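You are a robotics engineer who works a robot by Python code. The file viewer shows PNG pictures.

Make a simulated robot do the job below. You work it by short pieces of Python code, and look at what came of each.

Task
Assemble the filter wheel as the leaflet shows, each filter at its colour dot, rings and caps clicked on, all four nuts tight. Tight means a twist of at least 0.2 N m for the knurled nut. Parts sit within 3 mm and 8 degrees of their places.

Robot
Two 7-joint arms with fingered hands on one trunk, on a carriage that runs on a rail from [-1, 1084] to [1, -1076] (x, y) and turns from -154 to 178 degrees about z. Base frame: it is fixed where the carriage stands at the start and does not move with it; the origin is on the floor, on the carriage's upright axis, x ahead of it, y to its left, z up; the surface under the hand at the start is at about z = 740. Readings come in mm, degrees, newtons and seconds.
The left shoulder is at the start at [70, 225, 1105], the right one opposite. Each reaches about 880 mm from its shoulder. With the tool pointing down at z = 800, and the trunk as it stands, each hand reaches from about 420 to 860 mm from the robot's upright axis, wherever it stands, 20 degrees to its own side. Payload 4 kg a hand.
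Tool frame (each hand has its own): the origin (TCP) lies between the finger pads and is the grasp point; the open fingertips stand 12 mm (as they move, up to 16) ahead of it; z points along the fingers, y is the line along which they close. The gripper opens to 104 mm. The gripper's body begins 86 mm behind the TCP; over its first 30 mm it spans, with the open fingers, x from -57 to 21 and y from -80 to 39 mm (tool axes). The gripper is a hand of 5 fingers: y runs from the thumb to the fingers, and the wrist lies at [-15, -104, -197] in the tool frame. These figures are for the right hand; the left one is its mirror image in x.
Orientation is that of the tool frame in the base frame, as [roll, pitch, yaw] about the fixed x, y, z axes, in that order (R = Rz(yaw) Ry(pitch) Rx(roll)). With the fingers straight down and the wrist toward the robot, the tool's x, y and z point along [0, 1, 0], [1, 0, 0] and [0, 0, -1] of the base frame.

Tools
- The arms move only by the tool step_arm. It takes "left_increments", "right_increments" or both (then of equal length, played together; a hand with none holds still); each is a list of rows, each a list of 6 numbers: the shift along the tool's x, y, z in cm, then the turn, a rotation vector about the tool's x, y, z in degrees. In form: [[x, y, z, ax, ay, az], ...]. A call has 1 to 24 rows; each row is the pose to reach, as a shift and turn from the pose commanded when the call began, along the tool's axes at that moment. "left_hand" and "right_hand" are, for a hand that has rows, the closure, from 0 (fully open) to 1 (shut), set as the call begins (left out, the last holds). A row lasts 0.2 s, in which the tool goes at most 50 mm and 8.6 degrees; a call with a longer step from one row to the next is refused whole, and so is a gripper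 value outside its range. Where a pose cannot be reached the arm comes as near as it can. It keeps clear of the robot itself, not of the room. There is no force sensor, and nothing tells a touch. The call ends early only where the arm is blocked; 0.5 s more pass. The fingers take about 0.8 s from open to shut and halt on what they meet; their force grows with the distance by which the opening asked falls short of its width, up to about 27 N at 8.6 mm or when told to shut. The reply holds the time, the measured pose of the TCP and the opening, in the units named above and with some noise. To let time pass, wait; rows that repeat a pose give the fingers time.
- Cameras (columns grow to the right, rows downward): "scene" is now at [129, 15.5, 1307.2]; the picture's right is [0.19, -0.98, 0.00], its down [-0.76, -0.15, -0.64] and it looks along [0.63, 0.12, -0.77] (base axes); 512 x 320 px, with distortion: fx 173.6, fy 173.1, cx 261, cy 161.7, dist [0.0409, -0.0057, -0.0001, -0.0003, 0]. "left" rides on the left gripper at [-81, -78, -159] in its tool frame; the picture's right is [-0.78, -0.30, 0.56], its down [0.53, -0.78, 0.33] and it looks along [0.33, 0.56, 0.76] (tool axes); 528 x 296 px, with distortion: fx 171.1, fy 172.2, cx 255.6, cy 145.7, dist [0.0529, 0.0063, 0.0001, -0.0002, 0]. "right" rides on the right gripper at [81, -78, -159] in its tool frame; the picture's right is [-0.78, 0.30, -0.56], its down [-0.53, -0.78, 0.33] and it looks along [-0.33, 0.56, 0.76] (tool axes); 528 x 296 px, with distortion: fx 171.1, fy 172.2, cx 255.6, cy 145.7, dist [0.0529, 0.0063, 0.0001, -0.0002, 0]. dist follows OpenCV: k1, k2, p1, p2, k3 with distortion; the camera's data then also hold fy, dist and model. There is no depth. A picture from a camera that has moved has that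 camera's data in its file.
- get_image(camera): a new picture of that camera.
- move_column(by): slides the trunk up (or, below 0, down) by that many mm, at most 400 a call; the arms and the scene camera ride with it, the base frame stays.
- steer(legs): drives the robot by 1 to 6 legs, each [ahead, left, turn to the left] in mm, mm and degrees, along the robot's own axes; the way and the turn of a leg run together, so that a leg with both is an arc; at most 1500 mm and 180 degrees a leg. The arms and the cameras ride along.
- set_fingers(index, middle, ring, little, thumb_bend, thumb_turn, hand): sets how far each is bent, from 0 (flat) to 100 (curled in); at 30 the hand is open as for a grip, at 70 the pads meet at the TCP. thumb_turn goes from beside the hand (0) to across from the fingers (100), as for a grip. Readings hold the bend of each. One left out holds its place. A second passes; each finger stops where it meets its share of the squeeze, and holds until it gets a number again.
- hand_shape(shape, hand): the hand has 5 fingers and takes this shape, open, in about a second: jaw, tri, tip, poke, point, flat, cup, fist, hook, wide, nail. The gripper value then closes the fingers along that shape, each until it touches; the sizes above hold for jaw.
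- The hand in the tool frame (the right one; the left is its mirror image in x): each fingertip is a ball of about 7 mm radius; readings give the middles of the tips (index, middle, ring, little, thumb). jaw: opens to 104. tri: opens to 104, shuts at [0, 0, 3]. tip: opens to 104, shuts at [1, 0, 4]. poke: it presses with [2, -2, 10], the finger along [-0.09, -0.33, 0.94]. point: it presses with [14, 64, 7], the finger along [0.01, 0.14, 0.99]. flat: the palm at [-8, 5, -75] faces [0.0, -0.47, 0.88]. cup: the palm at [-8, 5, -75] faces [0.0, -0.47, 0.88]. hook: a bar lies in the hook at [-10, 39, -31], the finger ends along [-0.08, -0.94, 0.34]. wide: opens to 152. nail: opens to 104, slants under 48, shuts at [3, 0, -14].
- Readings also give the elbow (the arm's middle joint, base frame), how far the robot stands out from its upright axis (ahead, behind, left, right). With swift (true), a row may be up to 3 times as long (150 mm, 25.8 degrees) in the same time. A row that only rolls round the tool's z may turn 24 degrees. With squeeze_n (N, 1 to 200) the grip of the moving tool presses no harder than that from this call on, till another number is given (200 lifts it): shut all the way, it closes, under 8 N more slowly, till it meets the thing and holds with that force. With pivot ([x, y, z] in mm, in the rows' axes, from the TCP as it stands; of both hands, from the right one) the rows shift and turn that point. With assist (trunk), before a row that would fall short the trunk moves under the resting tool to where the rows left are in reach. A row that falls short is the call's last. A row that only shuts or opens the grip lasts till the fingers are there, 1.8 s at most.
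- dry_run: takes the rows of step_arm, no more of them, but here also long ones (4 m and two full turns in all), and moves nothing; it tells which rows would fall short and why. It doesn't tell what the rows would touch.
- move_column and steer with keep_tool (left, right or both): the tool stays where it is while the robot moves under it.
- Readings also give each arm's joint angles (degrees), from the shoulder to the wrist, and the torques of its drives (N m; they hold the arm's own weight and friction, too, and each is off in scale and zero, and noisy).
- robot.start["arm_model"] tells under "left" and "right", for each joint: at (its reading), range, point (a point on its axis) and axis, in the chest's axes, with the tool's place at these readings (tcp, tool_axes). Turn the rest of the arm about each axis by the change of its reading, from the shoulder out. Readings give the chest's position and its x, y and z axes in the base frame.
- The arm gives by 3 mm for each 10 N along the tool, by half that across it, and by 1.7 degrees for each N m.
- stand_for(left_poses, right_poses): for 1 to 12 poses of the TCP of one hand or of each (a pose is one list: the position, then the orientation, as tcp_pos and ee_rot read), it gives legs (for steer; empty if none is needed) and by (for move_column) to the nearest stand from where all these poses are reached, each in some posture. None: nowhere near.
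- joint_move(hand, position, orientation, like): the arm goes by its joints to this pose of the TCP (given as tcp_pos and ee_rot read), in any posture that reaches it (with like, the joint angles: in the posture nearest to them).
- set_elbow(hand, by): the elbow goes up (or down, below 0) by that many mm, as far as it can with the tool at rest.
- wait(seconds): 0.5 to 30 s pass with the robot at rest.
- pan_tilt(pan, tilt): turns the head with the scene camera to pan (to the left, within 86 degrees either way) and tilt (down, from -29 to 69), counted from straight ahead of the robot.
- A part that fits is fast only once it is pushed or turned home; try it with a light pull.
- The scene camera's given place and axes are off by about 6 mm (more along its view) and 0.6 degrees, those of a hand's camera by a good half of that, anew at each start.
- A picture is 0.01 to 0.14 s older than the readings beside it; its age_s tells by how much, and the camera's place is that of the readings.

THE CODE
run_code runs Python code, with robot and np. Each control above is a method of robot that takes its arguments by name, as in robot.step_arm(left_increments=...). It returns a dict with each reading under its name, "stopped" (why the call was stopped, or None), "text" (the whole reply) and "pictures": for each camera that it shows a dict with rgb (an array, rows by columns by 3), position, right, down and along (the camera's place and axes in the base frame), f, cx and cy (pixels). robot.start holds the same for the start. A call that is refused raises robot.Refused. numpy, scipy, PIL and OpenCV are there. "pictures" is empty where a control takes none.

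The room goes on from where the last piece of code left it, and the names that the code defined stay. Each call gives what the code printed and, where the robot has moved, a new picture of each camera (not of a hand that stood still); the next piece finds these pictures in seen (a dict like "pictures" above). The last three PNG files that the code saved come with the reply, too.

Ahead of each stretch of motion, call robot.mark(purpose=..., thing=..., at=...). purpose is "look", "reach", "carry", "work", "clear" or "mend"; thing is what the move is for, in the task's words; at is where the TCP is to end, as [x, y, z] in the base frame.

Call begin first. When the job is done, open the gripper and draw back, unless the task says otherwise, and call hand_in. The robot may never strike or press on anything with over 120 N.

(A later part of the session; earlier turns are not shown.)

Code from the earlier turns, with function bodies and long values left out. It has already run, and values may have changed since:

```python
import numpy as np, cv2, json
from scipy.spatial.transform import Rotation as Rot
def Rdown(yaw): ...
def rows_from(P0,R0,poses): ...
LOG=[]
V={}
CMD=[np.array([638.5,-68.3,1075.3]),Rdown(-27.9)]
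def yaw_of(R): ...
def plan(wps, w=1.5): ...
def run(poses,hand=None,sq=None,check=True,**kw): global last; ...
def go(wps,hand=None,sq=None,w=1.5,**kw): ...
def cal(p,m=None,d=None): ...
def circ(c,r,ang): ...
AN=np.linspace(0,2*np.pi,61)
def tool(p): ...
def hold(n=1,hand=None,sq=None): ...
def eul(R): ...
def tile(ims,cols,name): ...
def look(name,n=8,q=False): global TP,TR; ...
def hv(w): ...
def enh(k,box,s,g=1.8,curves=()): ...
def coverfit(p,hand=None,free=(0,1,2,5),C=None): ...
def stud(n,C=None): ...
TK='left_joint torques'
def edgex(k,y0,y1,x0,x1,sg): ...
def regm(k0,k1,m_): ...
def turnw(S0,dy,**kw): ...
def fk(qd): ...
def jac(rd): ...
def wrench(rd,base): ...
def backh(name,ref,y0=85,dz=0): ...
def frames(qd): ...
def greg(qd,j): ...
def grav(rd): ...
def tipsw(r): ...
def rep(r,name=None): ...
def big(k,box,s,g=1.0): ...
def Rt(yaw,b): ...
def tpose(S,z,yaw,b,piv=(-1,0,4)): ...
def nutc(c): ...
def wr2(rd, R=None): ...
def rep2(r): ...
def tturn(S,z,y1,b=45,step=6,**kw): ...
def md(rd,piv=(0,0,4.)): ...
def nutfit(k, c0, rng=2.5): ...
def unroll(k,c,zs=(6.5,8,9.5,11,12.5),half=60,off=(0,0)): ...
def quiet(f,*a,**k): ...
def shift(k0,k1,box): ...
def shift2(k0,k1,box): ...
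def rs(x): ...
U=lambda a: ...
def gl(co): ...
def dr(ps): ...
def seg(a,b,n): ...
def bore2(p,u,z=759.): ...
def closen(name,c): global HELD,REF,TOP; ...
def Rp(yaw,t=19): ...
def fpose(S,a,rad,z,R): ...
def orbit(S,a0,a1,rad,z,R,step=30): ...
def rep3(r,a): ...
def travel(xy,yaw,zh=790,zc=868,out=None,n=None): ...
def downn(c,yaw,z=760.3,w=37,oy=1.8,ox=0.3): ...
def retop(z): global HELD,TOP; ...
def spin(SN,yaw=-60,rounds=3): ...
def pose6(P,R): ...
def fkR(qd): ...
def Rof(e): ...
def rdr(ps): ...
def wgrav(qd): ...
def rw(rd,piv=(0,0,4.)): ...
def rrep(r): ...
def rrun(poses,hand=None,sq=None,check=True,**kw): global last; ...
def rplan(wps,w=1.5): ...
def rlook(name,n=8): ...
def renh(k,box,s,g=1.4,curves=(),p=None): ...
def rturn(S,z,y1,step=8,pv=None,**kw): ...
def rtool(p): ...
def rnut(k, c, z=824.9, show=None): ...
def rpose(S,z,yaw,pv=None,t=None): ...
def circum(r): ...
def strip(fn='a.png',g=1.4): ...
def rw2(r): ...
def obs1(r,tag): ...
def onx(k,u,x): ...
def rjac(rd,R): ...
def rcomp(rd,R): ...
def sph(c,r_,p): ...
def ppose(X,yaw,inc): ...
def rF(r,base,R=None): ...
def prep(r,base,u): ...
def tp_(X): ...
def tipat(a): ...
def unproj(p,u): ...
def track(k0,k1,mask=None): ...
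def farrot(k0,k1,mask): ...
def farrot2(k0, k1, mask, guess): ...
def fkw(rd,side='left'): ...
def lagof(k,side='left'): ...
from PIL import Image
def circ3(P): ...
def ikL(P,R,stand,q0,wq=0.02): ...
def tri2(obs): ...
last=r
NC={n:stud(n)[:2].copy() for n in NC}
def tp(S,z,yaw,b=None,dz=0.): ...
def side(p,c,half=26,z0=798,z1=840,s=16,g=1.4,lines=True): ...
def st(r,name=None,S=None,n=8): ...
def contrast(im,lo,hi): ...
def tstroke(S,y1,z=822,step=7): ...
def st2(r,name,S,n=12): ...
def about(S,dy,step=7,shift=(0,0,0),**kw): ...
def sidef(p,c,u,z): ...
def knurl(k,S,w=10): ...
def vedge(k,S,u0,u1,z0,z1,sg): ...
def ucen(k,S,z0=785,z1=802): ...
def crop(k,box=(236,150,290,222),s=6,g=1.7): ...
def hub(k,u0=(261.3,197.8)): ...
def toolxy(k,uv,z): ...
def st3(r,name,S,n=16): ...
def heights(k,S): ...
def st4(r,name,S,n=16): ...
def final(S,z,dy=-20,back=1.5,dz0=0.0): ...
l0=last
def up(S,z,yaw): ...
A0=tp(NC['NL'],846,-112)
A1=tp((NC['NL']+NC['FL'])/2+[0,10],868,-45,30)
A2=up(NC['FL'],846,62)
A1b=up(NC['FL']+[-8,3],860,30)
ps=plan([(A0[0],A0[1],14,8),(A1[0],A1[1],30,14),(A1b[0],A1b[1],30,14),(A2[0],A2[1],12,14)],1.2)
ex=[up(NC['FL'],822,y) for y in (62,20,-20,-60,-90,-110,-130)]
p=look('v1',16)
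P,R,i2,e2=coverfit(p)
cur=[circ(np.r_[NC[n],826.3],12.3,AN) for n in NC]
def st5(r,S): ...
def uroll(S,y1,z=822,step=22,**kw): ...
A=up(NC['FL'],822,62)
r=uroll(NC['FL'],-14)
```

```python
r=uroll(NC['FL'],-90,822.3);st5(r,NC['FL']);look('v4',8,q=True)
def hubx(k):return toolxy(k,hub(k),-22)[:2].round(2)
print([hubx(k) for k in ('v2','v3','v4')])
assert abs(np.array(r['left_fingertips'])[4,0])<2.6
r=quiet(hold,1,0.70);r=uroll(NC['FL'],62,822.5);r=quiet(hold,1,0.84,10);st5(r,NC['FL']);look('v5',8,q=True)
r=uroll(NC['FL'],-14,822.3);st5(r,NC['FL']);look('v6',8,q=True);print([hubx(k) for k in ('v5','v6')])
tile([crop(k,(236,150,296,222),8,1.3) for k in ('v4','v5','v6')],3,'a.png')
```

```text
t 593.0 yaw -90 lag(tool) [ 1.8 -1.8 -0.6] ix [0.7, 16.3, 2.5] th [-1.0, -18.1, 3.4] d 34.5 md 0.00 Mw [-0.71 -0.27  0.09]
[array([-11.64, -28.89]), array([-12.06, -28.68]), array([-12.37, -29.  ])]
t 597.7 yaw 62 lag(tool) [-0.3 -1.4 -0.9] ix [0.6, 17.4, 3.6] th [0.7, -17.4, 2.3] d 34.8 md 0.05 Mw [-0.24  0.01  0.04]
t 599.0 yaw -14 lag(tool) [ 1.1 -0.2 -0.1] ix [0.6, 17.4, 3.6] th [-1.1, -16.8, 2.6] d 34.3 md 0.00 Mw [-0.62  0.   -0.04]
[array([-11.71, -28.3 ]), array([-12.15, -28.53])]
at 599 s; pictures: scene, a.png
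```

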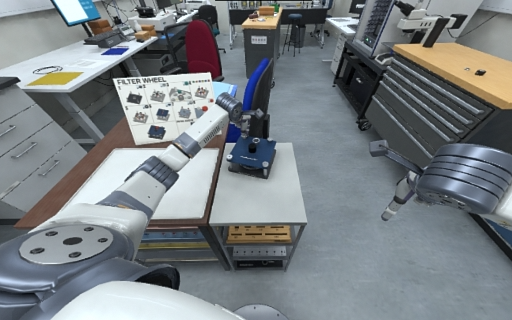

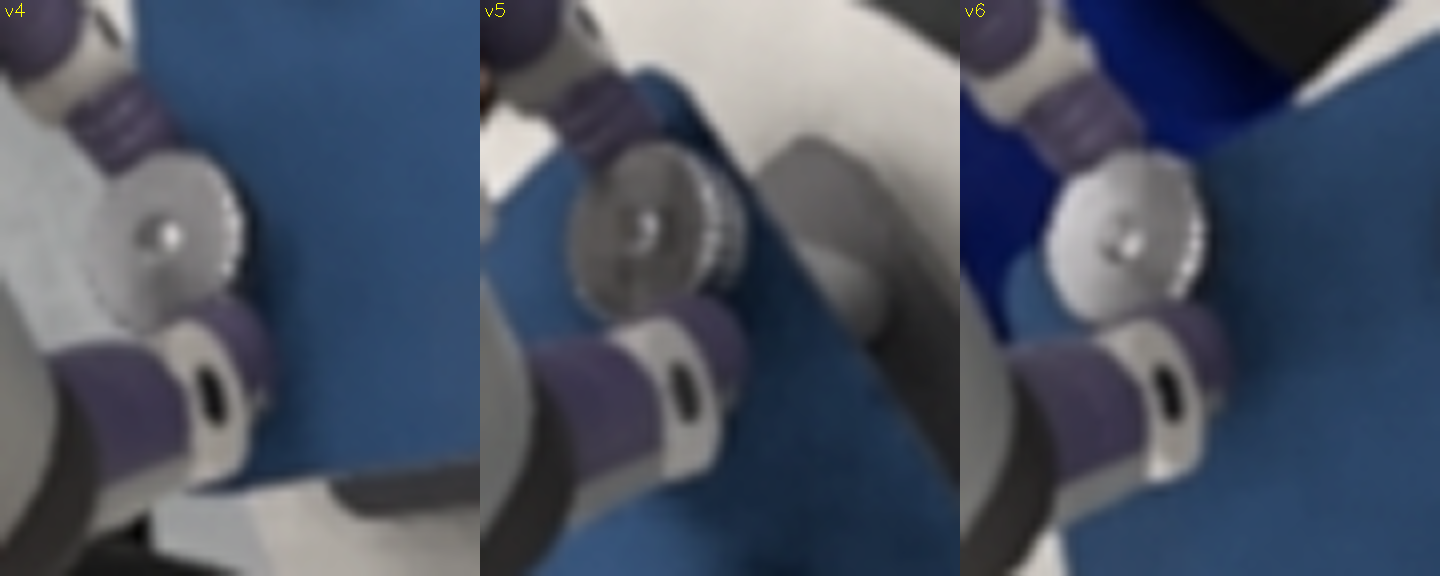

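```python
cnt=[0]
def seg_(S,y1,z=822.3):
    r=uroll(S,y1,z);cnt[0]+=1;k='w%d'%cnt[0];look(k,8,q=True);st5(r,S);h=hubx(k);print('     ',k,'hub',h);ft=np.array(r['left_fingertips'])
    return h[0]<-12.85 or ft[4,0]<-2.6 or abs(ft[0,0]-ft[4,0])>3.2,k
def rundown(S,ya,yb,nseg,z=822.3):
    ks=[];ym=(ya+yb)/2
    for i in range(nseg):
        y=yaw_of(CMD[1])
        if y<yb+3:
            quiet(hold,1,0.70);uroll(S,ya,z+0.2);quiet(hold,1,0.84,10);y=ya
        stop,k=seg_(S,ym if y>ym+3 else yb,z);ks.append(k)
        if stop:print('resistance');break
    tile([crop(k,(236,150,296,222),6,1.3) for k in ks],4,'a.png')
rundown(NC['FL'],62,-90,3)
```

```text
t 600.2 yaw -90 lag(tool) [ 1.  -1.5 -0.2] ix [0.6, 17.4, 3.6] th [-1.1, -16.8, 2.6] d 34.3 md -0.01 Mw [-0.37  0.05 -0.06]
      w1 hub [-12.22 -28.66]
t 606.4 yaw -14 lag(tool) [ 0.8  0.8 -0.7] ix [-0.2, 16.5, 4.0] th [-1.0, -18.2, 2.2] d 34.8 md 0.13 Mw [-0.26 -0.54  0.4 ]
      w2 hub [-12.59 -29.03]
t 607.6 yaw -90 lag(tool) [-1.5 -0.4  0.2] ix [0.5, 15.5, 2.9] th [-3.8, -17.7, 3.2] d 33.5 md 0.03 Mw [-0.09  0.76 -0.36]
      w3 hub [-14.36 -29.19]
resistance
at 608 s; pictures: scene, left, a.png
```

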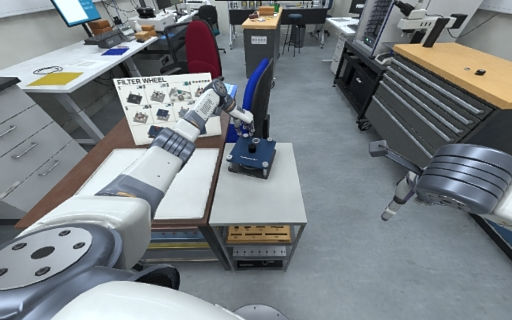

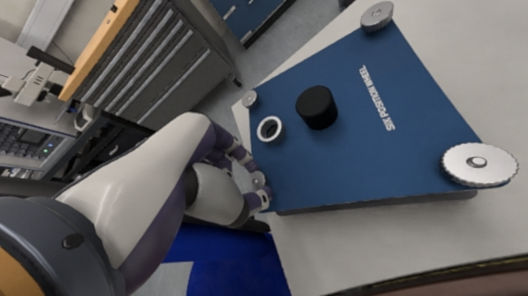

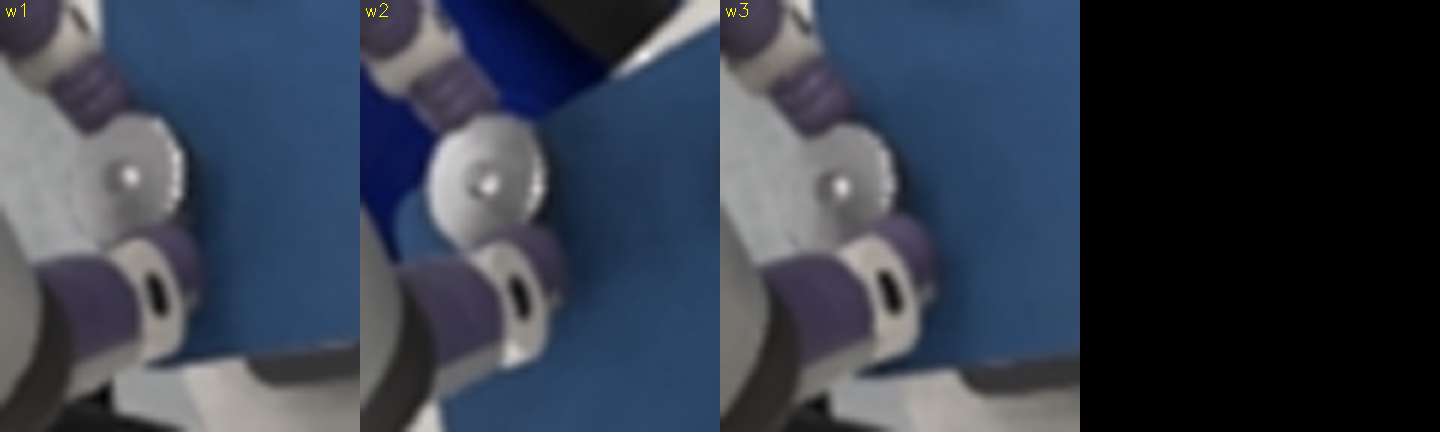

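```python
def centre(entries,S0):
    A=[];b=[]
    for e in entries:
        r=e['r'];ft=np.array(r['left_fingertips'])
        if np.linalg.norm(ft[0]-ft[4])>36.5:continue
        R=e['cmd'][1];X=np.array(r['left_tcp_pos'])+R@((ft[0]+ft[4])/2);u=R[:2,1]
        if np.linalg.norm(X[:2]-S0)>12:continue
        A.append(u);b.append(u@(X[:2]-S0))
    A=np.r_[np.array(A),np.eye(2)*0.3];b=np.r_[b,0,0];d=np.linalg.lstsq(A,b,rcond=None)[0];return S0+d,(A@d-b)[:-2].round(1)
for n in ('NR','NL','FL'):print(n,NC[n],centre(LOG[242:],NC[n]))
p=cal(V['w3']);P,R,i2,e2=coverfit(p);print(P,eul(R),i2,{n:stud(n,(P,R))[:2].round(1) for n in NC})
S=NC['FL']
ps=plan([(*tp(S,823.5,-112,30),10,12),(*tp(S,822.5,-121,66),10,9)],1.0)
ex=[tp(S,821.3,y,66) for y in (-121,-130,-140,-148)]
print(len(ps),robot.dry_run(left_increments=rows_from(CMD[0],CMD[1],ps+ex))['text'])
```

```text
NR [ 601.7 -152.5] (array([ 602.37, -151.3 ]), array([-0.1, -0.1, -1.1, -1.5, -0.4, -0.5, -0.2,  1.2, -0. ,  1. ,  0.6,  0.7,  0.7]))
NL [643.2  -6.2] (array([642.35,  -4.71]), array([-0. ,  1.5, -1.1, -0.3]))
FL [783.8 -65. ] (array([784.2 , -64.47]), array([ 0. ,  0.5,  1.4,  1.3, -0.7, -0.1,  0. , -0.5,  0.2]))
[694.59 -98.14 811.56] [  0.     0.   -15.96] (165, 0.068) {'NL': array([642.6,  -5. ]), 'FL': array([783. , -64.3]), 'FR': array([ 751.3, -174.8]), 'NR': array([ 601. , -150.3])}
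9 every row is in reach
left fingertips at the last pose, as now bent (base frame): [[770.0, -72.0, 822.0], [758.0, -17.0, 854.0], [760.0, -18.0, 873.0], [761.0, -16.0, 886.0], [798.0, -53.0, 818.0]]
at 608 s; pictures: scene
```

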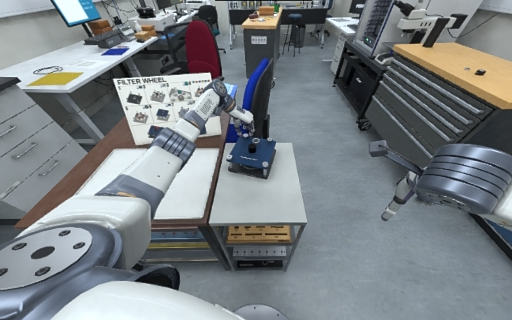

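```python
NC['FL']=np.array([783.7,-64.4]);NC['FR']=np.array([751.8,-175.0]);NC['NR']=np.array([601.7,-151.2]);NC['NL']=np.array([642.5,-5.0]);S=NC['FL'];BT=66;DZ=0.0
r=quiet(hold,1,0.69)
ps=plan([(*tp(S,823.5,-112,30),10,12),(*tp(S,821.6,-121,66),10,9)],1.0)
r=quiet(run,ps,swift=True);st4(r,'x1',S,24);heights('x1',S);print(r['left_joint angles'],r['left_elbow'])
tile([side(cal(V[k]),S,half=40,z0=792,z1=850,s=12) for k in ('x1',)],1,'a.png')
```

```text
t 611.3 yaw -121 lagfwd read 1.5 cam -0.1  lag y 0.0 | tips mid fwd 1.4 y -0.8 z 821.4 ix [-0.2, 22.8, 3.8] th [0.3, -24.5, 3.1] hub [-17.59 -29.84] tq [12.02, 8.94, 6.78, 4.55, 0.79, 0.52, 0.17]
x1 camz 811.6 c -0.6 w 13.3 top 824.28 hb 815.63 hbR 815.45 ctL 813.11 ctR 809.55 cb 804.31 cbR 804.14 | top-ctR 14.73 hbR-ctR 5.90 hb-ctR 6.07 top-cbR 20.14
[23.4, 40.7, -1.0, 71.4, 99.9, -60.1, -142.8] [375.3, 196.4, 886.3]
at 611 s; pictures: scene, left, a.png
```

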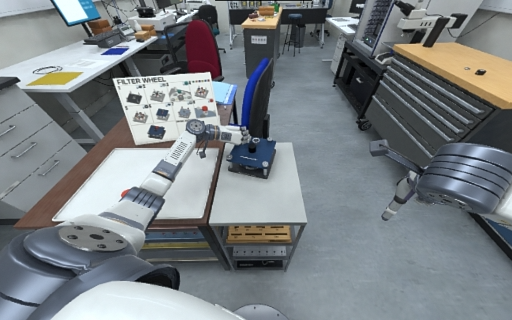

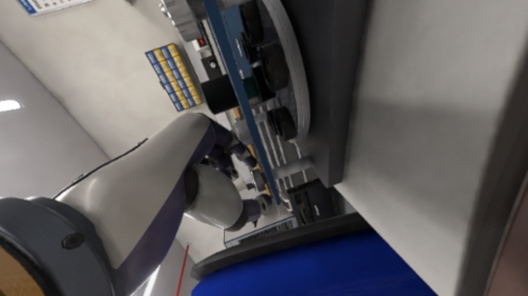

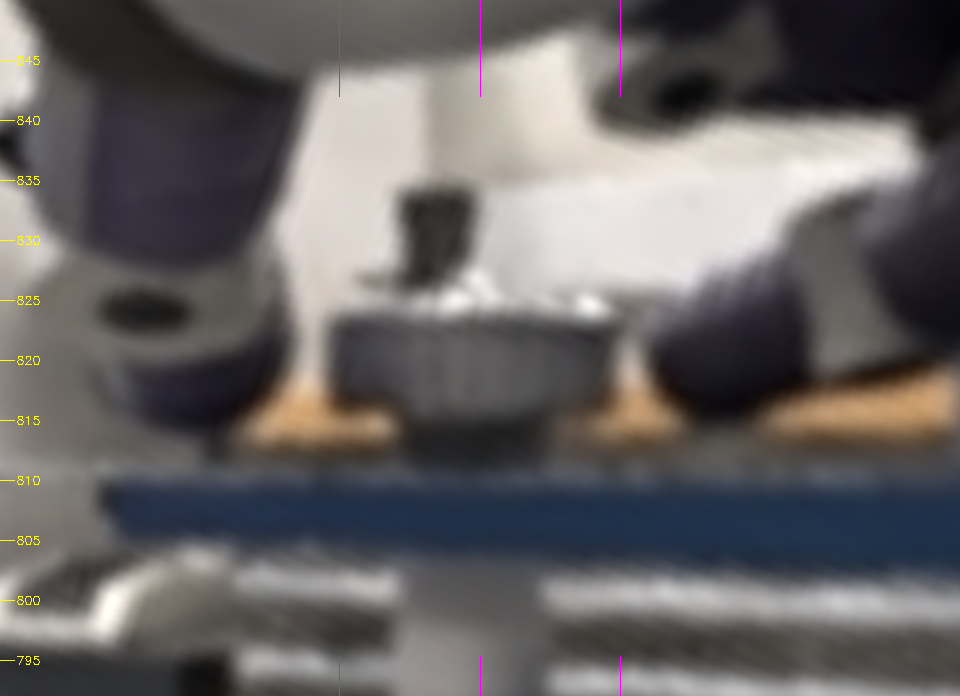

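```python
r=quiet(run,[tp(S,820.7,-121,dz=0.0)],1.0,200,check=False);st4(r,'x2',S,12)
if r['time_s']-V['x1']['read']['time_s']<1.2:r=quiet(hold,4);st4(r,'x2',S,12)
print(r['left_gripper_width'])
```

```text
t 612.7 yaw -121 lagfwd read -0.5 cam 0.3  lag y -0.4 | tips mid fwd -0.8 y -1.2 z 820.5 ix [-1.3, 15.3, 4.0] th [-0.6, -16.8, 3.3] hub [-11.7  -27.55] tq [11.86, 9.18, 7.08, 4.88, 0.79, 0.58, 0.17]
16.8
at 613 s; pictures: scene, left
```

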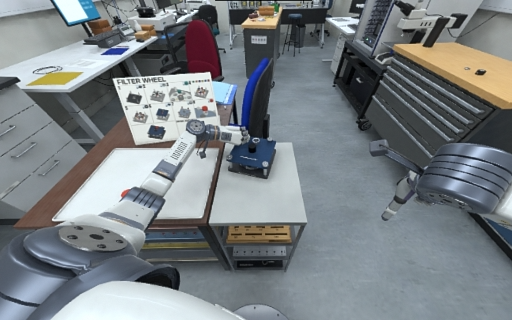

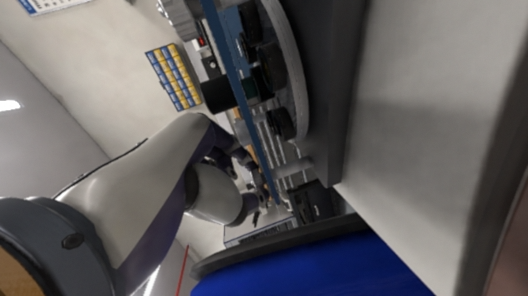

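```python
r=quiet(run,[tp(S,820.8,y,dz=0.0) for y in np.linspace(-121,-147,5)[1:]]);st4(r,'x3',S,24);print(r['left_joint angles'],r['left_elbow'])
tile([side(cal(V[k]),S,half=32,z0=792,z1=842,s=12) for k in ('x2','x3')],2,'a.png')
```

```text
t 614.0 yaw -147 lagfwd read -1.3 cam -1.0  lag y -2.7 | tips mid fwd -1.6 y -2.3 z 821.1 ix [-0.1, 16.3, 4.4] th [-0.7, -15.6, 2.3] hub [-12.13 -26.3 ] tq [13.19, 6.31, 3.82, 4.36, 0.61, -0.53, 0.21]
[50.0, 38.1, -10.5, 31.4, 102.6, -93.9, -170.8] [458.6, 137.6, 961.8]
at 614 s; pictures: scene, left, a.png
```

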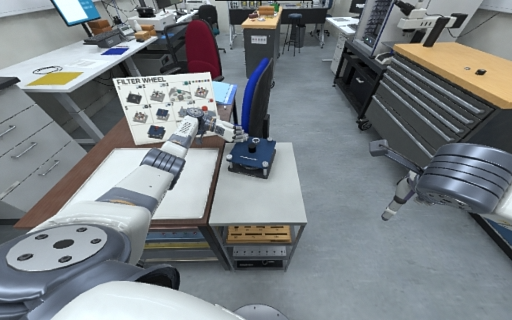

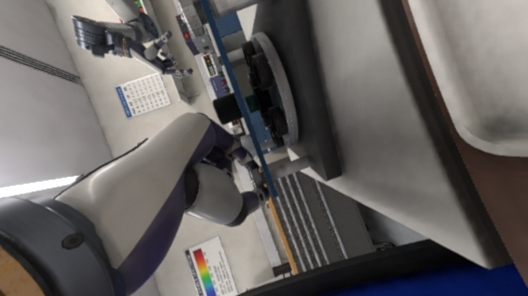

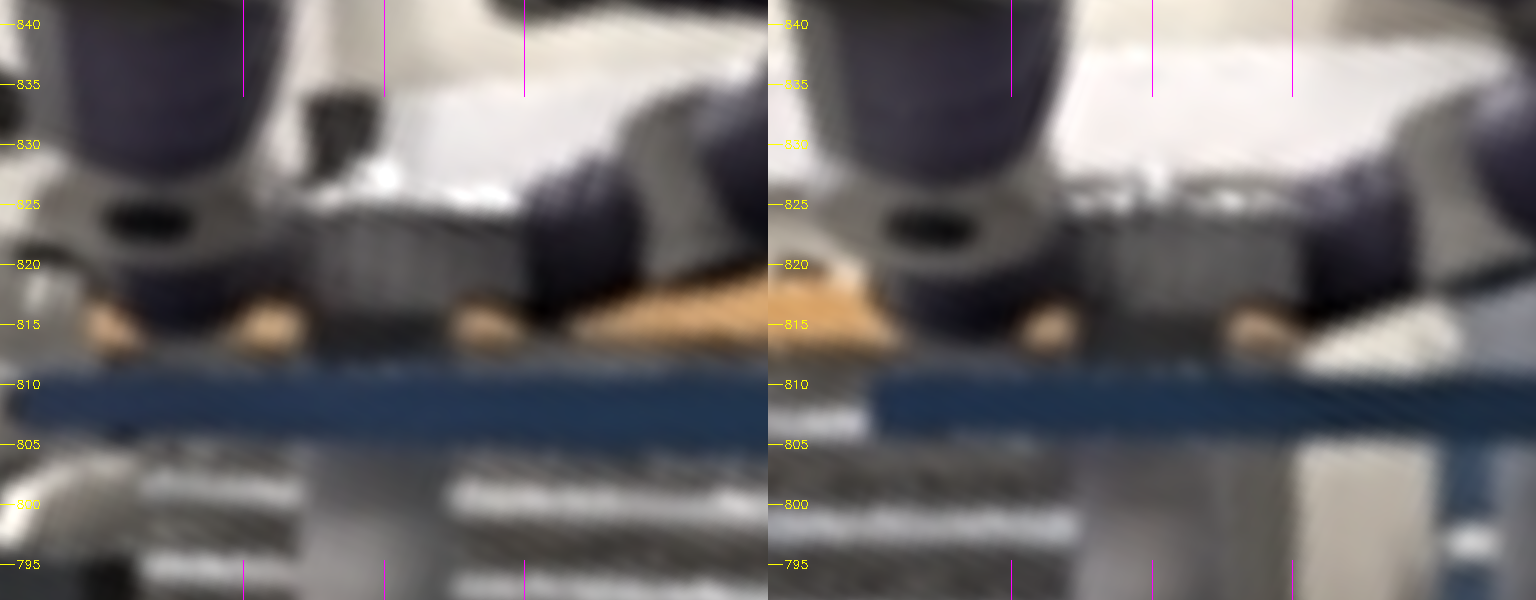

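```python
def regrip(S,y,z,dz,name):
    quiet(hold,1,0.70);y0=yaw_of(CMD[1]);n=max(1,int(np.ceil(abs(y-y0)/8.4)))
    r=quiet(run,[tp(S,z,a,dz=dz) for a in np.linspace(y0,y,n+1)[1:]]);st4(r,name+'o',S,8)
    r=quiet(hold,1,1.0,200);st4(r,name,S,12);return r
def stroke(S,y,z,dz,name,step=6.5):
    y0=yaw_of(CMD[1]);n=max(1,int(np.ceil(abs(y-y0)/step)))
    r=quiet(run,[tp(S,z,a,dz=dz) for a in np.linspace(y0,y,n+1)[1:]]);st4(r,name,S,24);return r
regrip(S,-120,821.2,-0.6,'x4');r=stroke(S,-144,821.2,-0.6,'x5');print(r['left_joint angles'],r['left_elbow'])
tile([side(cal(V[k]),S,half=32,z0=792,z1=842,s=12) for k in ('x4','x5')],2,'a.png')
```

```text
t 616.7 yaw -120 lagfwd read -0.1 cam 0.0  lag y -0.1 | tips mid fwd 0.2 y -0.5 z 820.0 ix [0.4, 23.1, 3.4] th [-0.6, -23.9, 3.2] hub [-17.74 -30.15] tq [12.05, 9.39, 6.79, 4.88, 0.94, 0.47, 0.11]
t 618.1 yaw -120 lagfwd read -0.4 cam 1.3  lag y -1.7 | tips mid fwd -0.4 y -2.1 z 820.1 ix [-1.3, 16.2, 3.8] th [-1.1, -17.0, 3.1] hub [-11.92 -27.37] tq [10.21, 8.48, 6.5, 5.14, 0.81, 0.0, 0.21]
t 619.5 yaw -144 lagfwd read -0.5 cam 0.1  lag y -1.7 | tips mid fwd -1.1 y -1.4 z 820.7 ix [-0.9, 15.9, 3.6] th [-1.1, -15.2, 1.9] hub [-11.96 -26.38] tq [12.89, 7.11, 4.98, 4.51, 0.8, -0.61, 0.19]
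[45.1, 38.9, -8.9, 38.9, 104.3, -89.1, -166.8] [442.7, 147.6, 940.6]
at 620 s; pictures: scene, left, a.png
```

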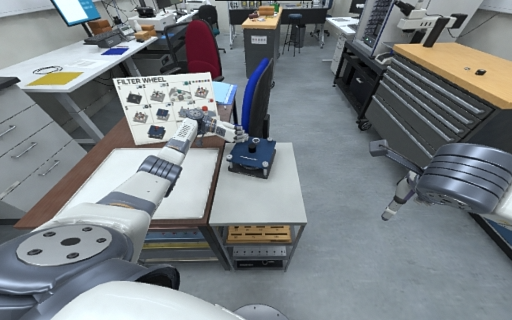

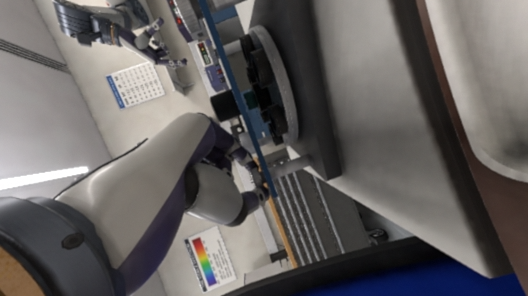

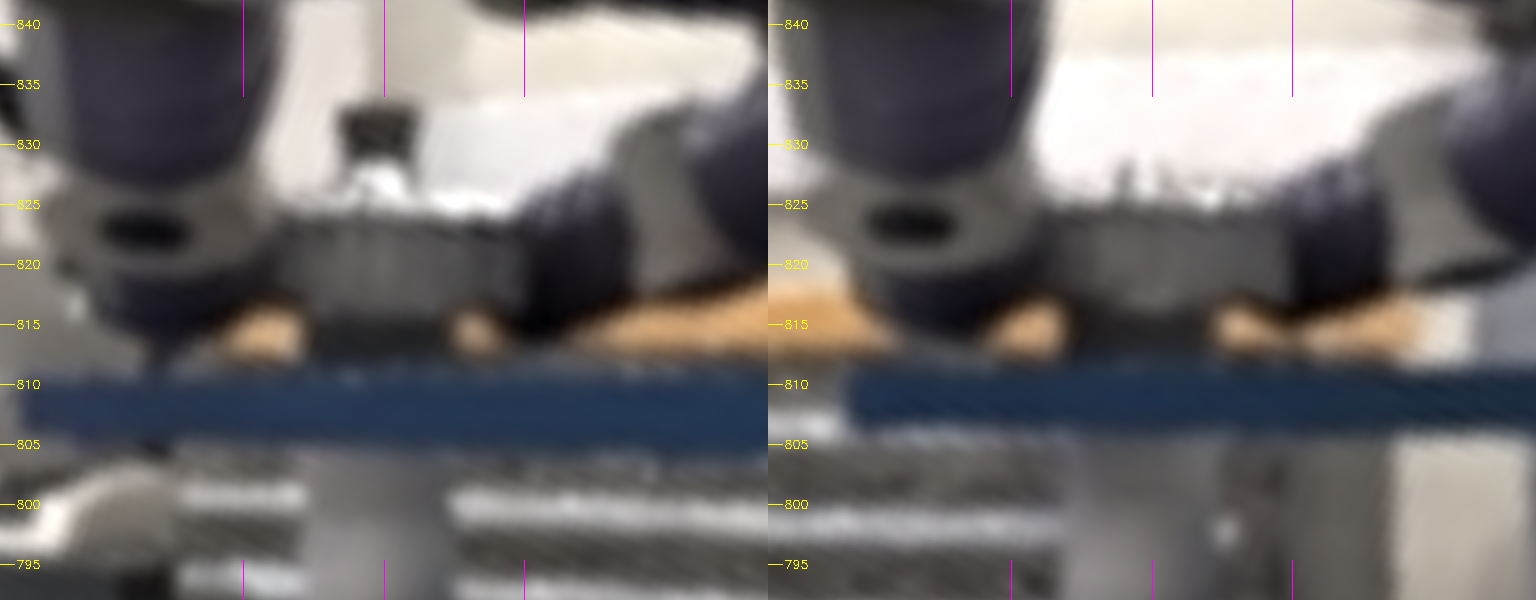

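```python
regrip(S,-120,821.8,-1.9,'x6');r=stroke(S,-142,821.8,-1.9,'x7',7.4);print(r['left_joint angles'],r['left_elbow'])
tile([side(cal(V[k]),S,half=32,z0=792,z1=842,s=12) for k in ('x6','x7')],2,'a.png')
```

```text
t 621.9 yaw -120 lagfwd read -0.5 cam -0.2  lag y 0.2 | tips mid fwd 1.2 y -0.3 z 820.6 ix [-0.2, 23.2, 4.2] th [-0.2, -24.3, 2.8] hub [-16.95 -29.86] tq [11.27, 9.24, 7.17, 4.37, 0.95, 0.48, 0.1]
t 623.3 yaw -120 lagfwd read 2.4 cam 2.0  lag y -0.1 | tips mid fwd 4.2 y -0.9 z 820.2 ix [-1.0, 14.5, 4.3] th [0.0, -16.2, 3.4] hub [-11.29 -27.16] tq [10.94, 9.07, 6.43, 4.62, 0.79, -0.11, 0.25]
t 624.3 yaw -142 lagfwd read 3.8 cam 3.9  lag y -2.2 | tips mid fwd 5.2 y -1.3 z 821.5 ix [0.9, 16.7, 3.9] th [-0.9, -14.9, 2.4] hub [-12.   -25.77] tq [12.04, 8.63, 4.43, 3.3, 0.45, -1.48, 0.36]
[42.9, 39.2, -8.6, 42.2, 105.3, -85.9, -164.8] [438.1, 148.6, 936.9]
at 624 s; pictures: scene, left, a.png
```

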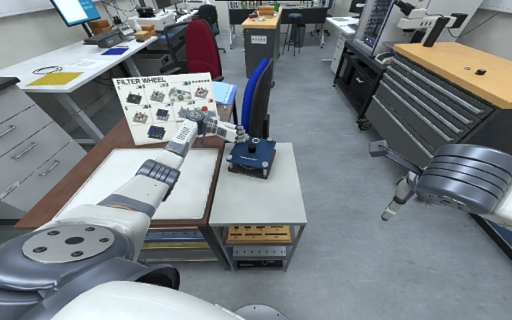

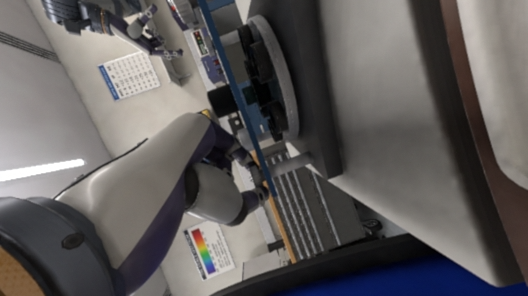

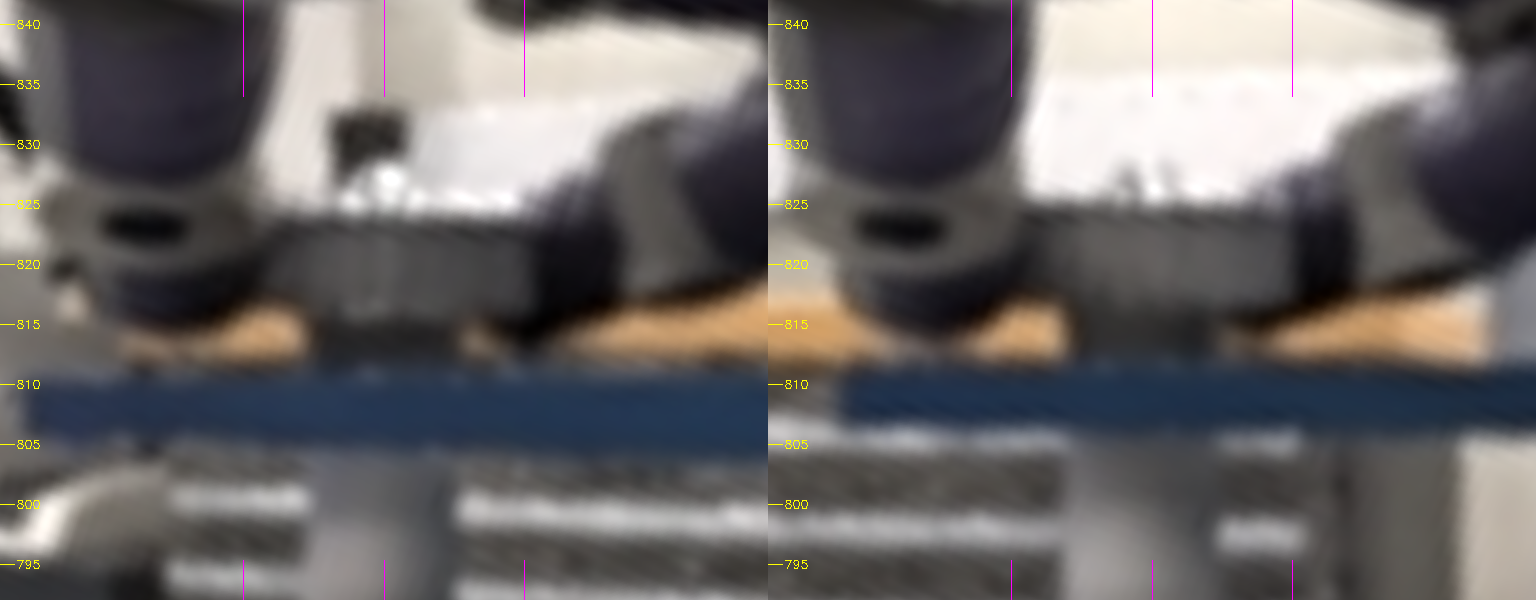

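```python
for i in range(198,210):
    e=LOG[i];rd=e['r'];R=e['cmd'][1];P0=np.array(LOG[201]['r']['left_tcp_pos']);print(i,rd['time_s'],'cmd',(R.T@(e['cmd'][0]-P0)).round(1),'act',(R.T@(np.array(rd['left_tcp_pos'])-P0)).round(1),'z',rd['left_tcp_pos'][2],wrench(rd,grav(rd))[0][:3])
for k in ['n2c','n2c-68','n2c-76','n2d5','n2d9','n2d13','n2e','n2f','n2g']:
    a,b=tool(V[k]);print(k,(LOG[201]['cmd'][1].T@(a-P0)).round(1))
tile([crop(k,(236,150,296,222),6,1.3) for k in ['n2c','n2c-76','n2d5','n2d9','n2d13','n2e','n2g','n2h']],4,'a.png')
```

```text
198 375.1 cmd [-0.6  0.1 -1.2] act [-1.1  0.4 -2.1] z 825.6 [-0.22 -0.06  0.85]
199 376.6 cmd [-1.3  0.1 -0.5] act [-1.1 -0.8 -1.9] z 825.5 [-0.2   1.83  0.88]
200 377.6 cmd [-1.4 -0.1 -0.5] act [-0.4 -0.1 -1.2] z 825.4 [-1.48  2.49 -0.57]
201 378.4 cmd [-1.4 -0.3 -0.5] act [0. 0. 0.] z 824.9 [-0.51  4.45  2.51]
202 378.9 cmd [-1.4 -0.3  4.5] act [-0.5 -1.4 -0.5] z 824.9 [-1.02  6.46  7.69]
203 379.3 cmd [-1.4 -0.3  8.5] act [-0.9 -0.2  1.5] z 823.2 [-1.86  7.88 12.82]
204 380.0 cmd [-1.4 -0.3 12.5] act [-1.1 -1.1  3.4] z 821.7 [-1.05  8.23 16.45]
205 380.6 cmd [-1.4 -0.3  3.5] act [-1.1 -1.1  1.3] z 823.2 [-1.26  4.23  5.07]
206 381.5 cmd [ 0.3 -0.3 -2.1] act [-0.8  0.9 -2. ] z 825.7 [0.33 1.   1.47]
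207 382.9 cmd [ 0.3 -0.3 -2.1] act [-0.6  0.4 -1.7] z 825.7 [-0.44  1.38  0.54]
208 384.0 cmd [ 0.8 -3.5 13.9] act [ 9.2  0.2 15.4] z 820.5 [-14.97  -6.36  -3.16]
209 384.8 cmd [ 7.1 -3.5  7.5] act [ 9.  -3.2  5.3] z 827.5 [-6.14  0.61  2.38]
n2c [ 0.5 -0.   0.2]
n2c-68 [-0.8 -1.2 -1.1]
n2c-76 [-0.7 -1.7 -0.6]
n2d5 [-0.4 -1.3 -0.6]
n2d9 [-0.9 -0.6  1.7]
n2d13 [-1.7 -1.3  2.9]
n2e [-1.6 -0.5  1.4]
n2f [ 0.3 -0.6 -1.2]
n2g [ 0.3 -0.9 -0.9]
at 624 s; pictures: a.png
```

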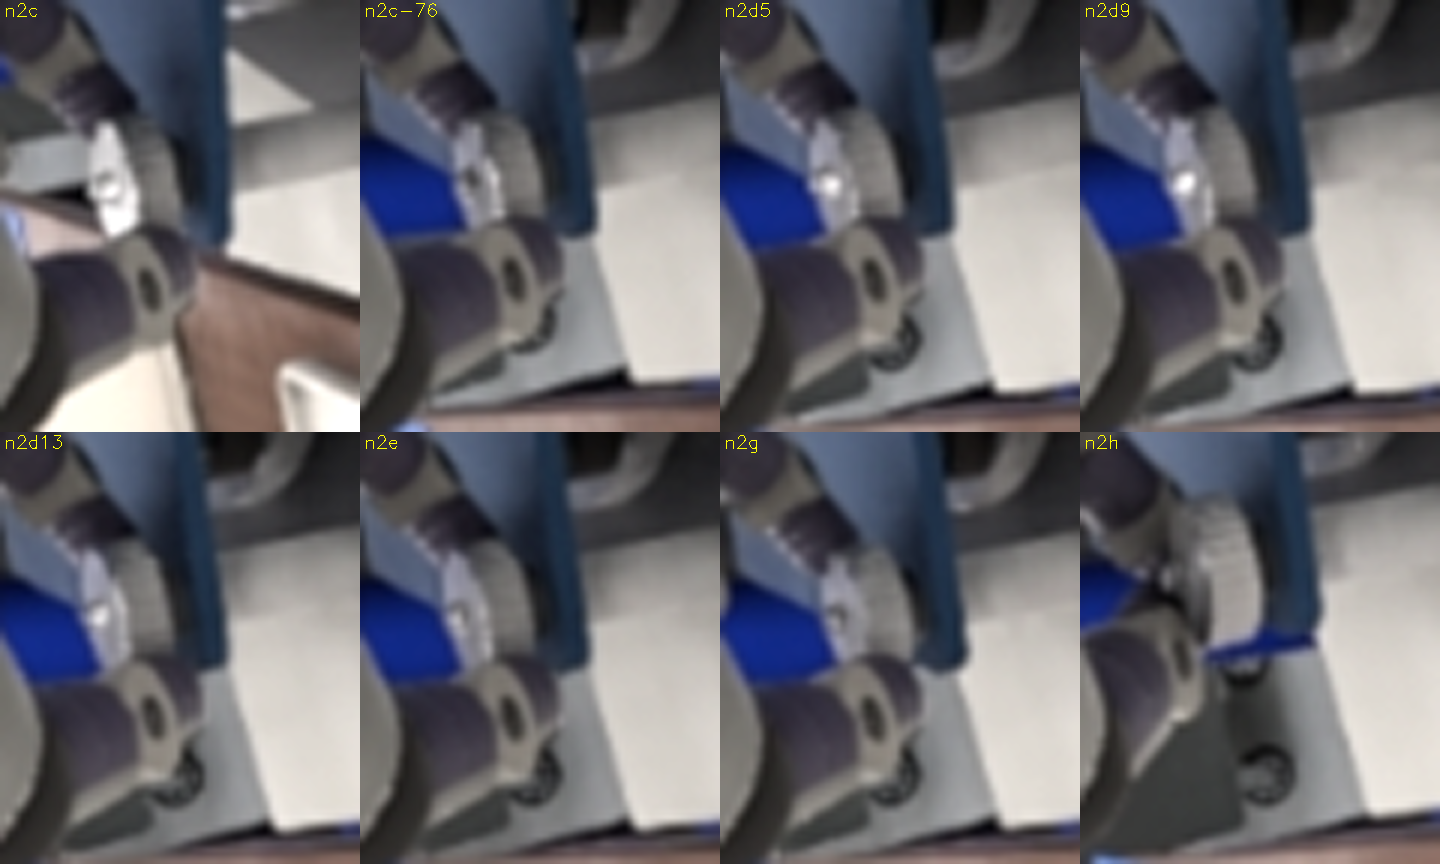

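```python
robot.mark(purpose='clear',thing='far-left knurled nut',at=[783,-64,846])
r=quiet(hold,1,0.66);st4(r,'x8',S,16);heights('x8',S)
F_=NC['FR'];A0=tp(S,846,-136);A1=tp(S*0.7+F_*0.3+[-6,0],868,-75,35);A1b=up(F_+[-4,8],860,28);A2=up(F_,845,62)
ps=plan([(A0[0],A0[1],14,8),(A1[0],A1[1],30,14),(A1b[0],A1b[1],30,14),(A2[0],A2[1],12,14)],1.2);print(len(ps))
ex=[up(F_,822,y) for y in (62,20,-20,-60,-90,-110)]
d=robot.dry_run(left_increments=rows_from(CMD[0],CMD[1],ps[-18:]+ex))['text'];print(d)
```

```text
t 625.9 yaw -142 lagfwd read -0.9 cam -0.8  lag y -1.1 | tips mid fwd 0.9 y -1.2 z 819.9 ix [-0.3, 25.2, 4.0] th [0.0, -25.5, 3.2] hub [-16.53 -30.7 ] tq [14.32, 7.1, 5.56, 4.9, 1.09, 0.11, 0.16]
x8 camz 809.6 c 0.2 w 13.3 top 824.62 hb 816.08 hbR 815.80 ctL 812.50 ctR 812.67 cb 805.03 cbR 805.48 | top-ctR 11.95 hbR-ctR 3.13 hb-ctR 3.41 top-cbR 19.14
18
left hand would fall short: row 16, 20 (row 16: joint 4 at its end (1 is at the shoulder); short by 4.0 mm and 120.0 degrees; another posture of the arm reaches the last pose; with assist the robot looks for a place from which the rows are in reach)
left fingertips at the last pose, as now bent (base frame): [[743.0, -199.0, 821.0], [761.0, -174.0, 873.0], [778.0, -176.0, 881.0], [790.0, -180.0, 887.0], [761.0, -151.0, 822.0]]
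at 626 s; pictures: scene, left
```

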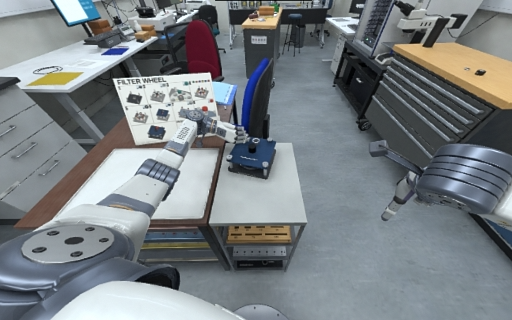

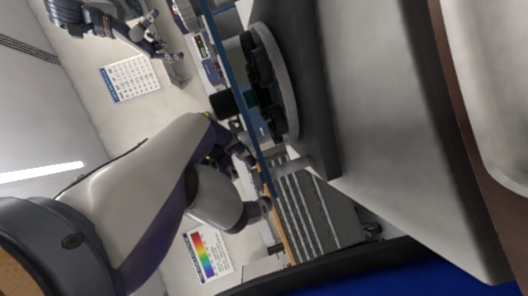

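```python
def test(wps,ex,w=1.2):
    ps=plan(wps,w);idx=np.unique(np.round(np.linspace(0,len(ps)-1,min(len(ps),24-len(ex)))).astype(int))
    t=robot.dry_run(left_increments=rows_from(CMD[0],CMD[1],[ps[i] for i in idx]+ex))['text'].split('\n')[0];print(len(ps),t);return ps
for yb,bb,ye in [(-100,10,62),(-90,0,62),(-90,0,50),(-105,25,50),(-75,35,45)]:
    ex=[up(F_,822,y) for y in (ye,0,-45,-90)]
    A1=tp(S*0.85+F_*0.15+[-6,0],862,yb,bb);A1b=up(F_+[-4,8],860,ye-34);A2=up(F_,845,ye)
    print(yb,bb,ye,end=' ');test([(A0[0],A0[1],14,8),(A1[0],A1[1],30,14),(A1b[0],A1b[1],30,14),(A2[0],A2[1],12,14)],ex)
```

```text
-100 10 62 20 left hand would fall short: row 18, 22, 24 (row 18: joint 4 at its end (1 is at the shoulder); short by 3.0 mm and 122.0 degrees; another posture of the arm reaches the last pose; with assist the robot looks for a place from which the rows are in reach)
-90 0 62 20 left hand would fall short: row 18, 22, 24 (row 18: the arm is stretched; short by 3.0 mm and 122.0 degrees; another posture of the arm reaches the last pose; with assist the robot looks for a place from which the rows are in reach)
-90 0 50 19 left hand would fall short: row 18, 21, 23 (row 18: the arm is stretched; short by 3.0 mm and 124.0 degrees; another posture of the arm reaches the last pose; with assist the robot looks for a place from which the rows are in reach)
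-105 25 50 18 left hand would fall short: row 17, 18, 20 (row 17: the arm is stretched; short by 3.0 mm and 124.0 degrees; another posture of the arm reaches the last pose; with assist the robot looks for a place from which the rows are in reach)
-75 35 45 17 left hand would fall short: row 16, 19 (row 16: the arm is stretched; short by 3.0 mm and 128.0 degrees; another posture of the arm reaches the last pose; with assist the robot looks for a place from which the rows are in reach)
at 626 s; pictures: scene
```

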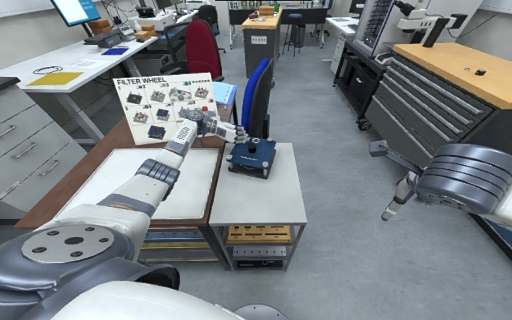

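```python
def rows_from(P0,R0,poses):
    out=[];prev=np.zeros(3)
    for P,R in poses:
        v=Rot.from_matrix(R0.T@R).as_rotvec();a=np.linalg.norm(v)
        if a>1e-6:
            alt=v*(a-2*np.pi)/a
            if np.linalg.norm(alt-prev)<np.linalg.norm(v-prev):v=alt
        prev=v;out.append(list(map(float,np.r_[R0.T@(np.array(P)-P0)/10,np.degrees(v)])))
    return out
ye=62;ex=[up(F_,822,y) for y in (ye,10,-45,-90,-105)]
A1=tp(S*0.7+F_*0.3+[-6,0],868,-75,35);A1b=up(F_+[-4,8],860,28);A2=up(F_,845,ye)
ps=test([(A0[0],A0[1],14,8),(A1[0],A1[1],30,14),(A1b[0],A1b[1],30,14),(A2[0],A2[1],12,14)],ex)
```

```text
18 every row is in reach
at 626 s; pictures: scene
```

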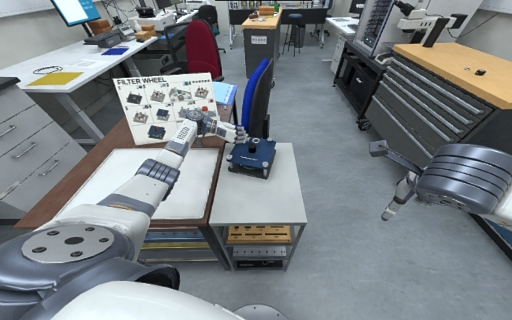

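```python
robot.mark(purpose='reach',thing='far-right knurled nut',at=A2[0].tolist())
r=run(ps,swift=True);print(r['left_joint angles'],r['left_elbow'])
p=look('y1',16)
P,R,i2,e2=coverfit(p);print(P,eul(R),i2,{n:stud(n,(P,R))[:2].round(1) for n in NC})
cur=[circ(np.r_[NC[n],826.3],12.3,AN) for n in NC]
Image.fromarray(enh('y1',(200,100,400,280),5,1.3,cur)).save('a.png')
```

```text
t 630.0 tcp [ 751.1 -174.4  848.9] yaw 62.0 rot [-179.8, 0.1, 152.0] cmd [ 752.  -174.2  848.4] w 35.8  
[59.2, 0.6, -9.1, 50.4, -30.6, -109.2, 83.6] [431.3, -83.8, 961.9]
y1 true [ 752.3  -174.2   848.74] yaw 62.02 tilt [-0.03 -0.03] true-cmd [0.3  0.   0.34] dz 0.38
[696.8  -98.61 810.49] [  0.     0.   -16.21] (32, 0.063) {'NL': array([645.2,  -5.2]), 'FL': array([785.4, -65.1]), 'FR': array([ 753.2, -175.5]), 'NR': array([ 603. , -150.4])}
at 630 s; pictures: scene, left, a.png
```

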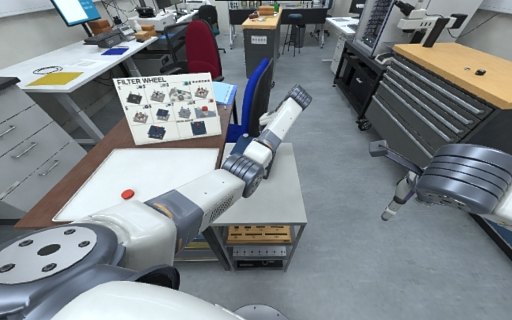

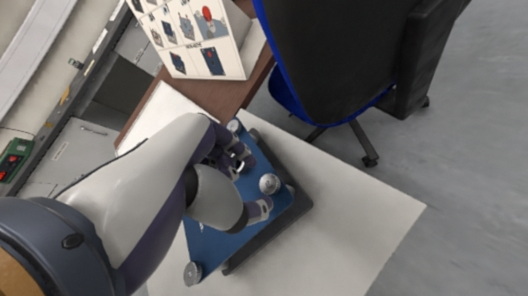

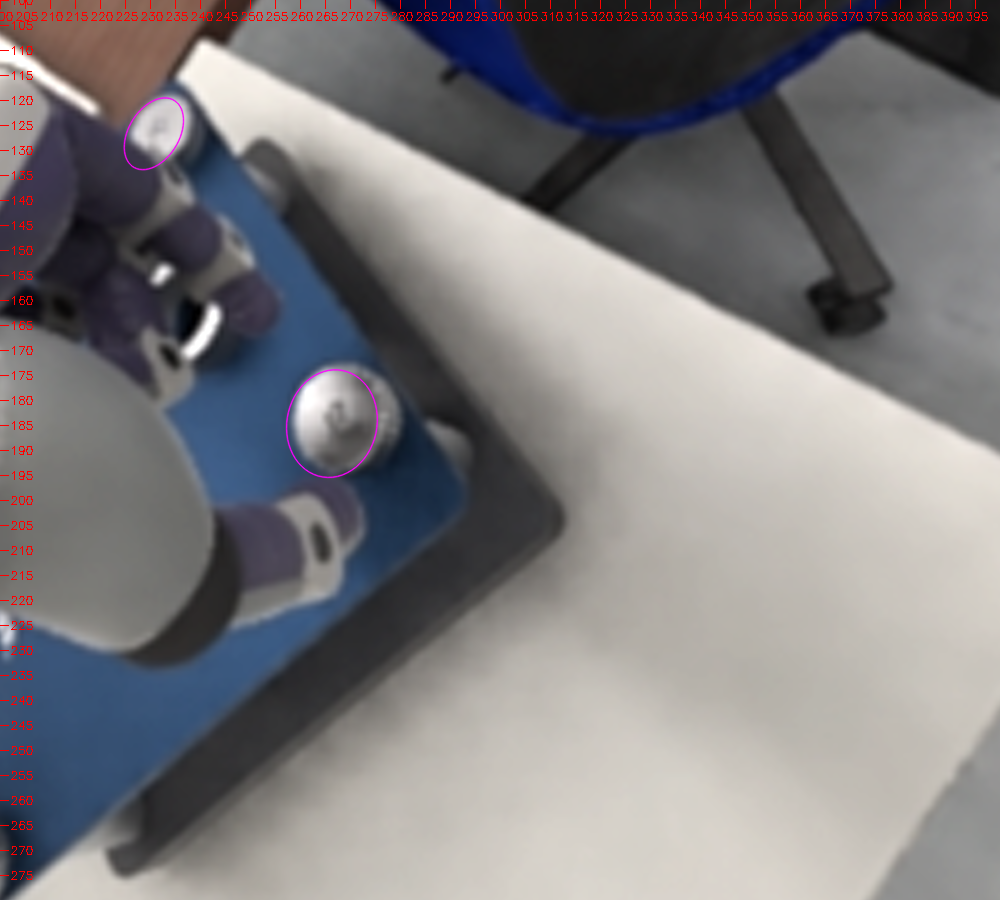

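```python
NC['FR']=np.array([752.4,-175.1]);S=NC['FR']
A=up(S,822.6,62);r=quiet(go,[(A[0],A[1],13)],w=1,hand=0.68)
robot.mark(purpose='work',thing='far-right knurled nut',at=A[0].tolist())
r=quiet(hold,1,0.84,10);st5(r,S)
stop,k=seg_(S,-100,822.4)
if not stop:
    quiet(hold,1,0.70);uroll(S,62,822.4,23.5);quiet(hold,1,0.84,10);stop,k=seg_(S,-100,822.2)
if not stop:rundown(S,62,-100,2,822.0)
print(centre(LOG[242:],S))
```

```text
t 632.5 yaw 62 lag(tool) [1.1 0.6 0.6] ix [-1.1, 16.1, 3.2] th [0.7, -19.1, 3.4] d 35.2 md 0.03 Mw [-0.36 -0.23  0.13]
t 634.6 yaw -100 lag(tool) [-1.2 -0.4 -0. ] ix [-0.4, 16.4, 3.5] th [1.4, -18.0, 1.2] d 34.5 md 0.05 Mw [ 0.48 -0.79  0.5 ]
      w4 hub [-11.02 -29.82]
t 641.4 yaw -100 lag(tool) [ 0.9 -0.8  0.5] ix [-1.5, 16.5, 3.8] th [1.3, -17.6, 2.3] d 34.2 md -0.01 Mw [ 0.08 -0.76  0.39]
      w5 hub [-11.22 -28.16]
t 647.6 yaw -19 lag(tool) [-0.4 -0.6 -0. ] ix [-0.7, 17.1, 2.4] th [-0.6, -17.7, 2.4] d 34.8 md -0.04 Mw [-0.43  0.03 -0.09]
      w6 hub [-12.46 -29.07]
t 649.0 yaw -100 lag(tool) [ 0.8 -0.2 -0.2] ix [-0.4, 16.6, 4.0] th [0.0, -17.4, 3.1] d 34.0 md 0.02 Mw [-0.05 -0.46  0.25]
      w7 hub [-11.73 -29.12]
(array([ 752.05, -175.04]), array([ 0. ,  0.4, -0.2,  0.5,  1. , -0.2, -0.2]))
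at 649 s; pictures: scene, left, a.png
```

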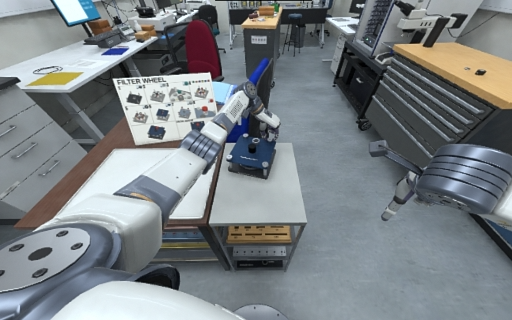

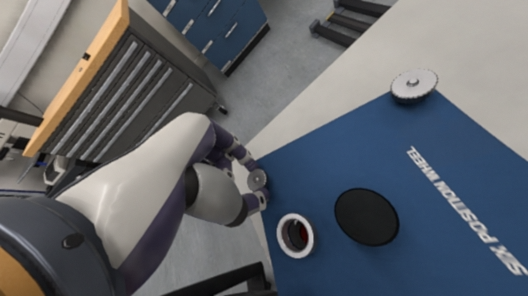

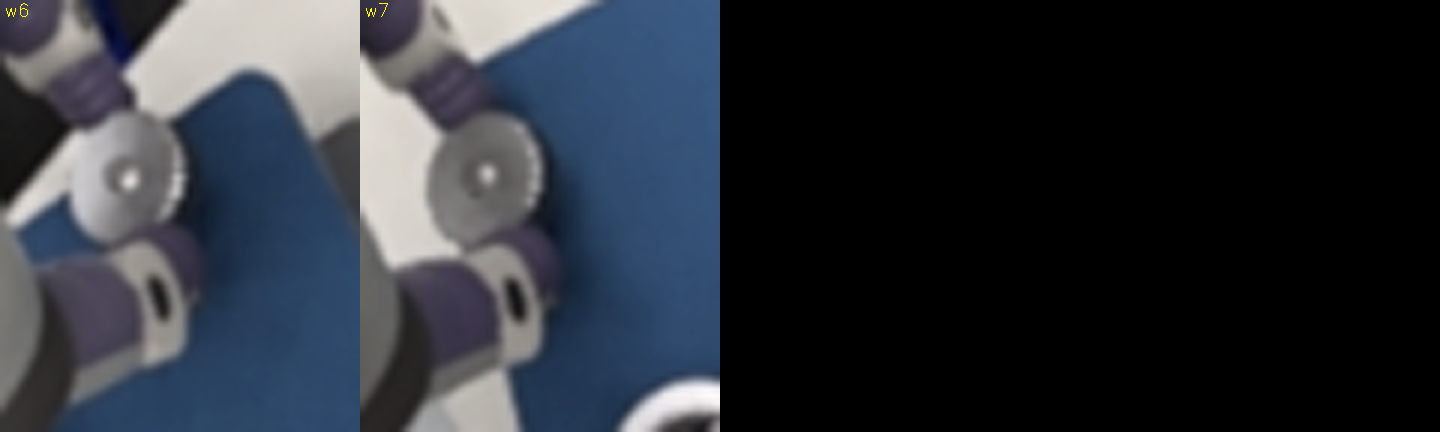

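```python
NC['FR']=np.array([752.1,-175.0]);S=NC['FR']
rundown(S,62,-100,2,822.0)
```

```text
t 655.8 yaw -19 lag(tool) [-0.4  1.3 -1.1] ix [0.3, 15.5, 3.5] th [-1.9, -18.3, 2.2] d 33.9 md 0.19 Mw [ 0.59 -0.27  0.4 ]
      w8 hub [-13.   -29.47]
resistance
at 656 s; pictures: scene, left, a.png
```

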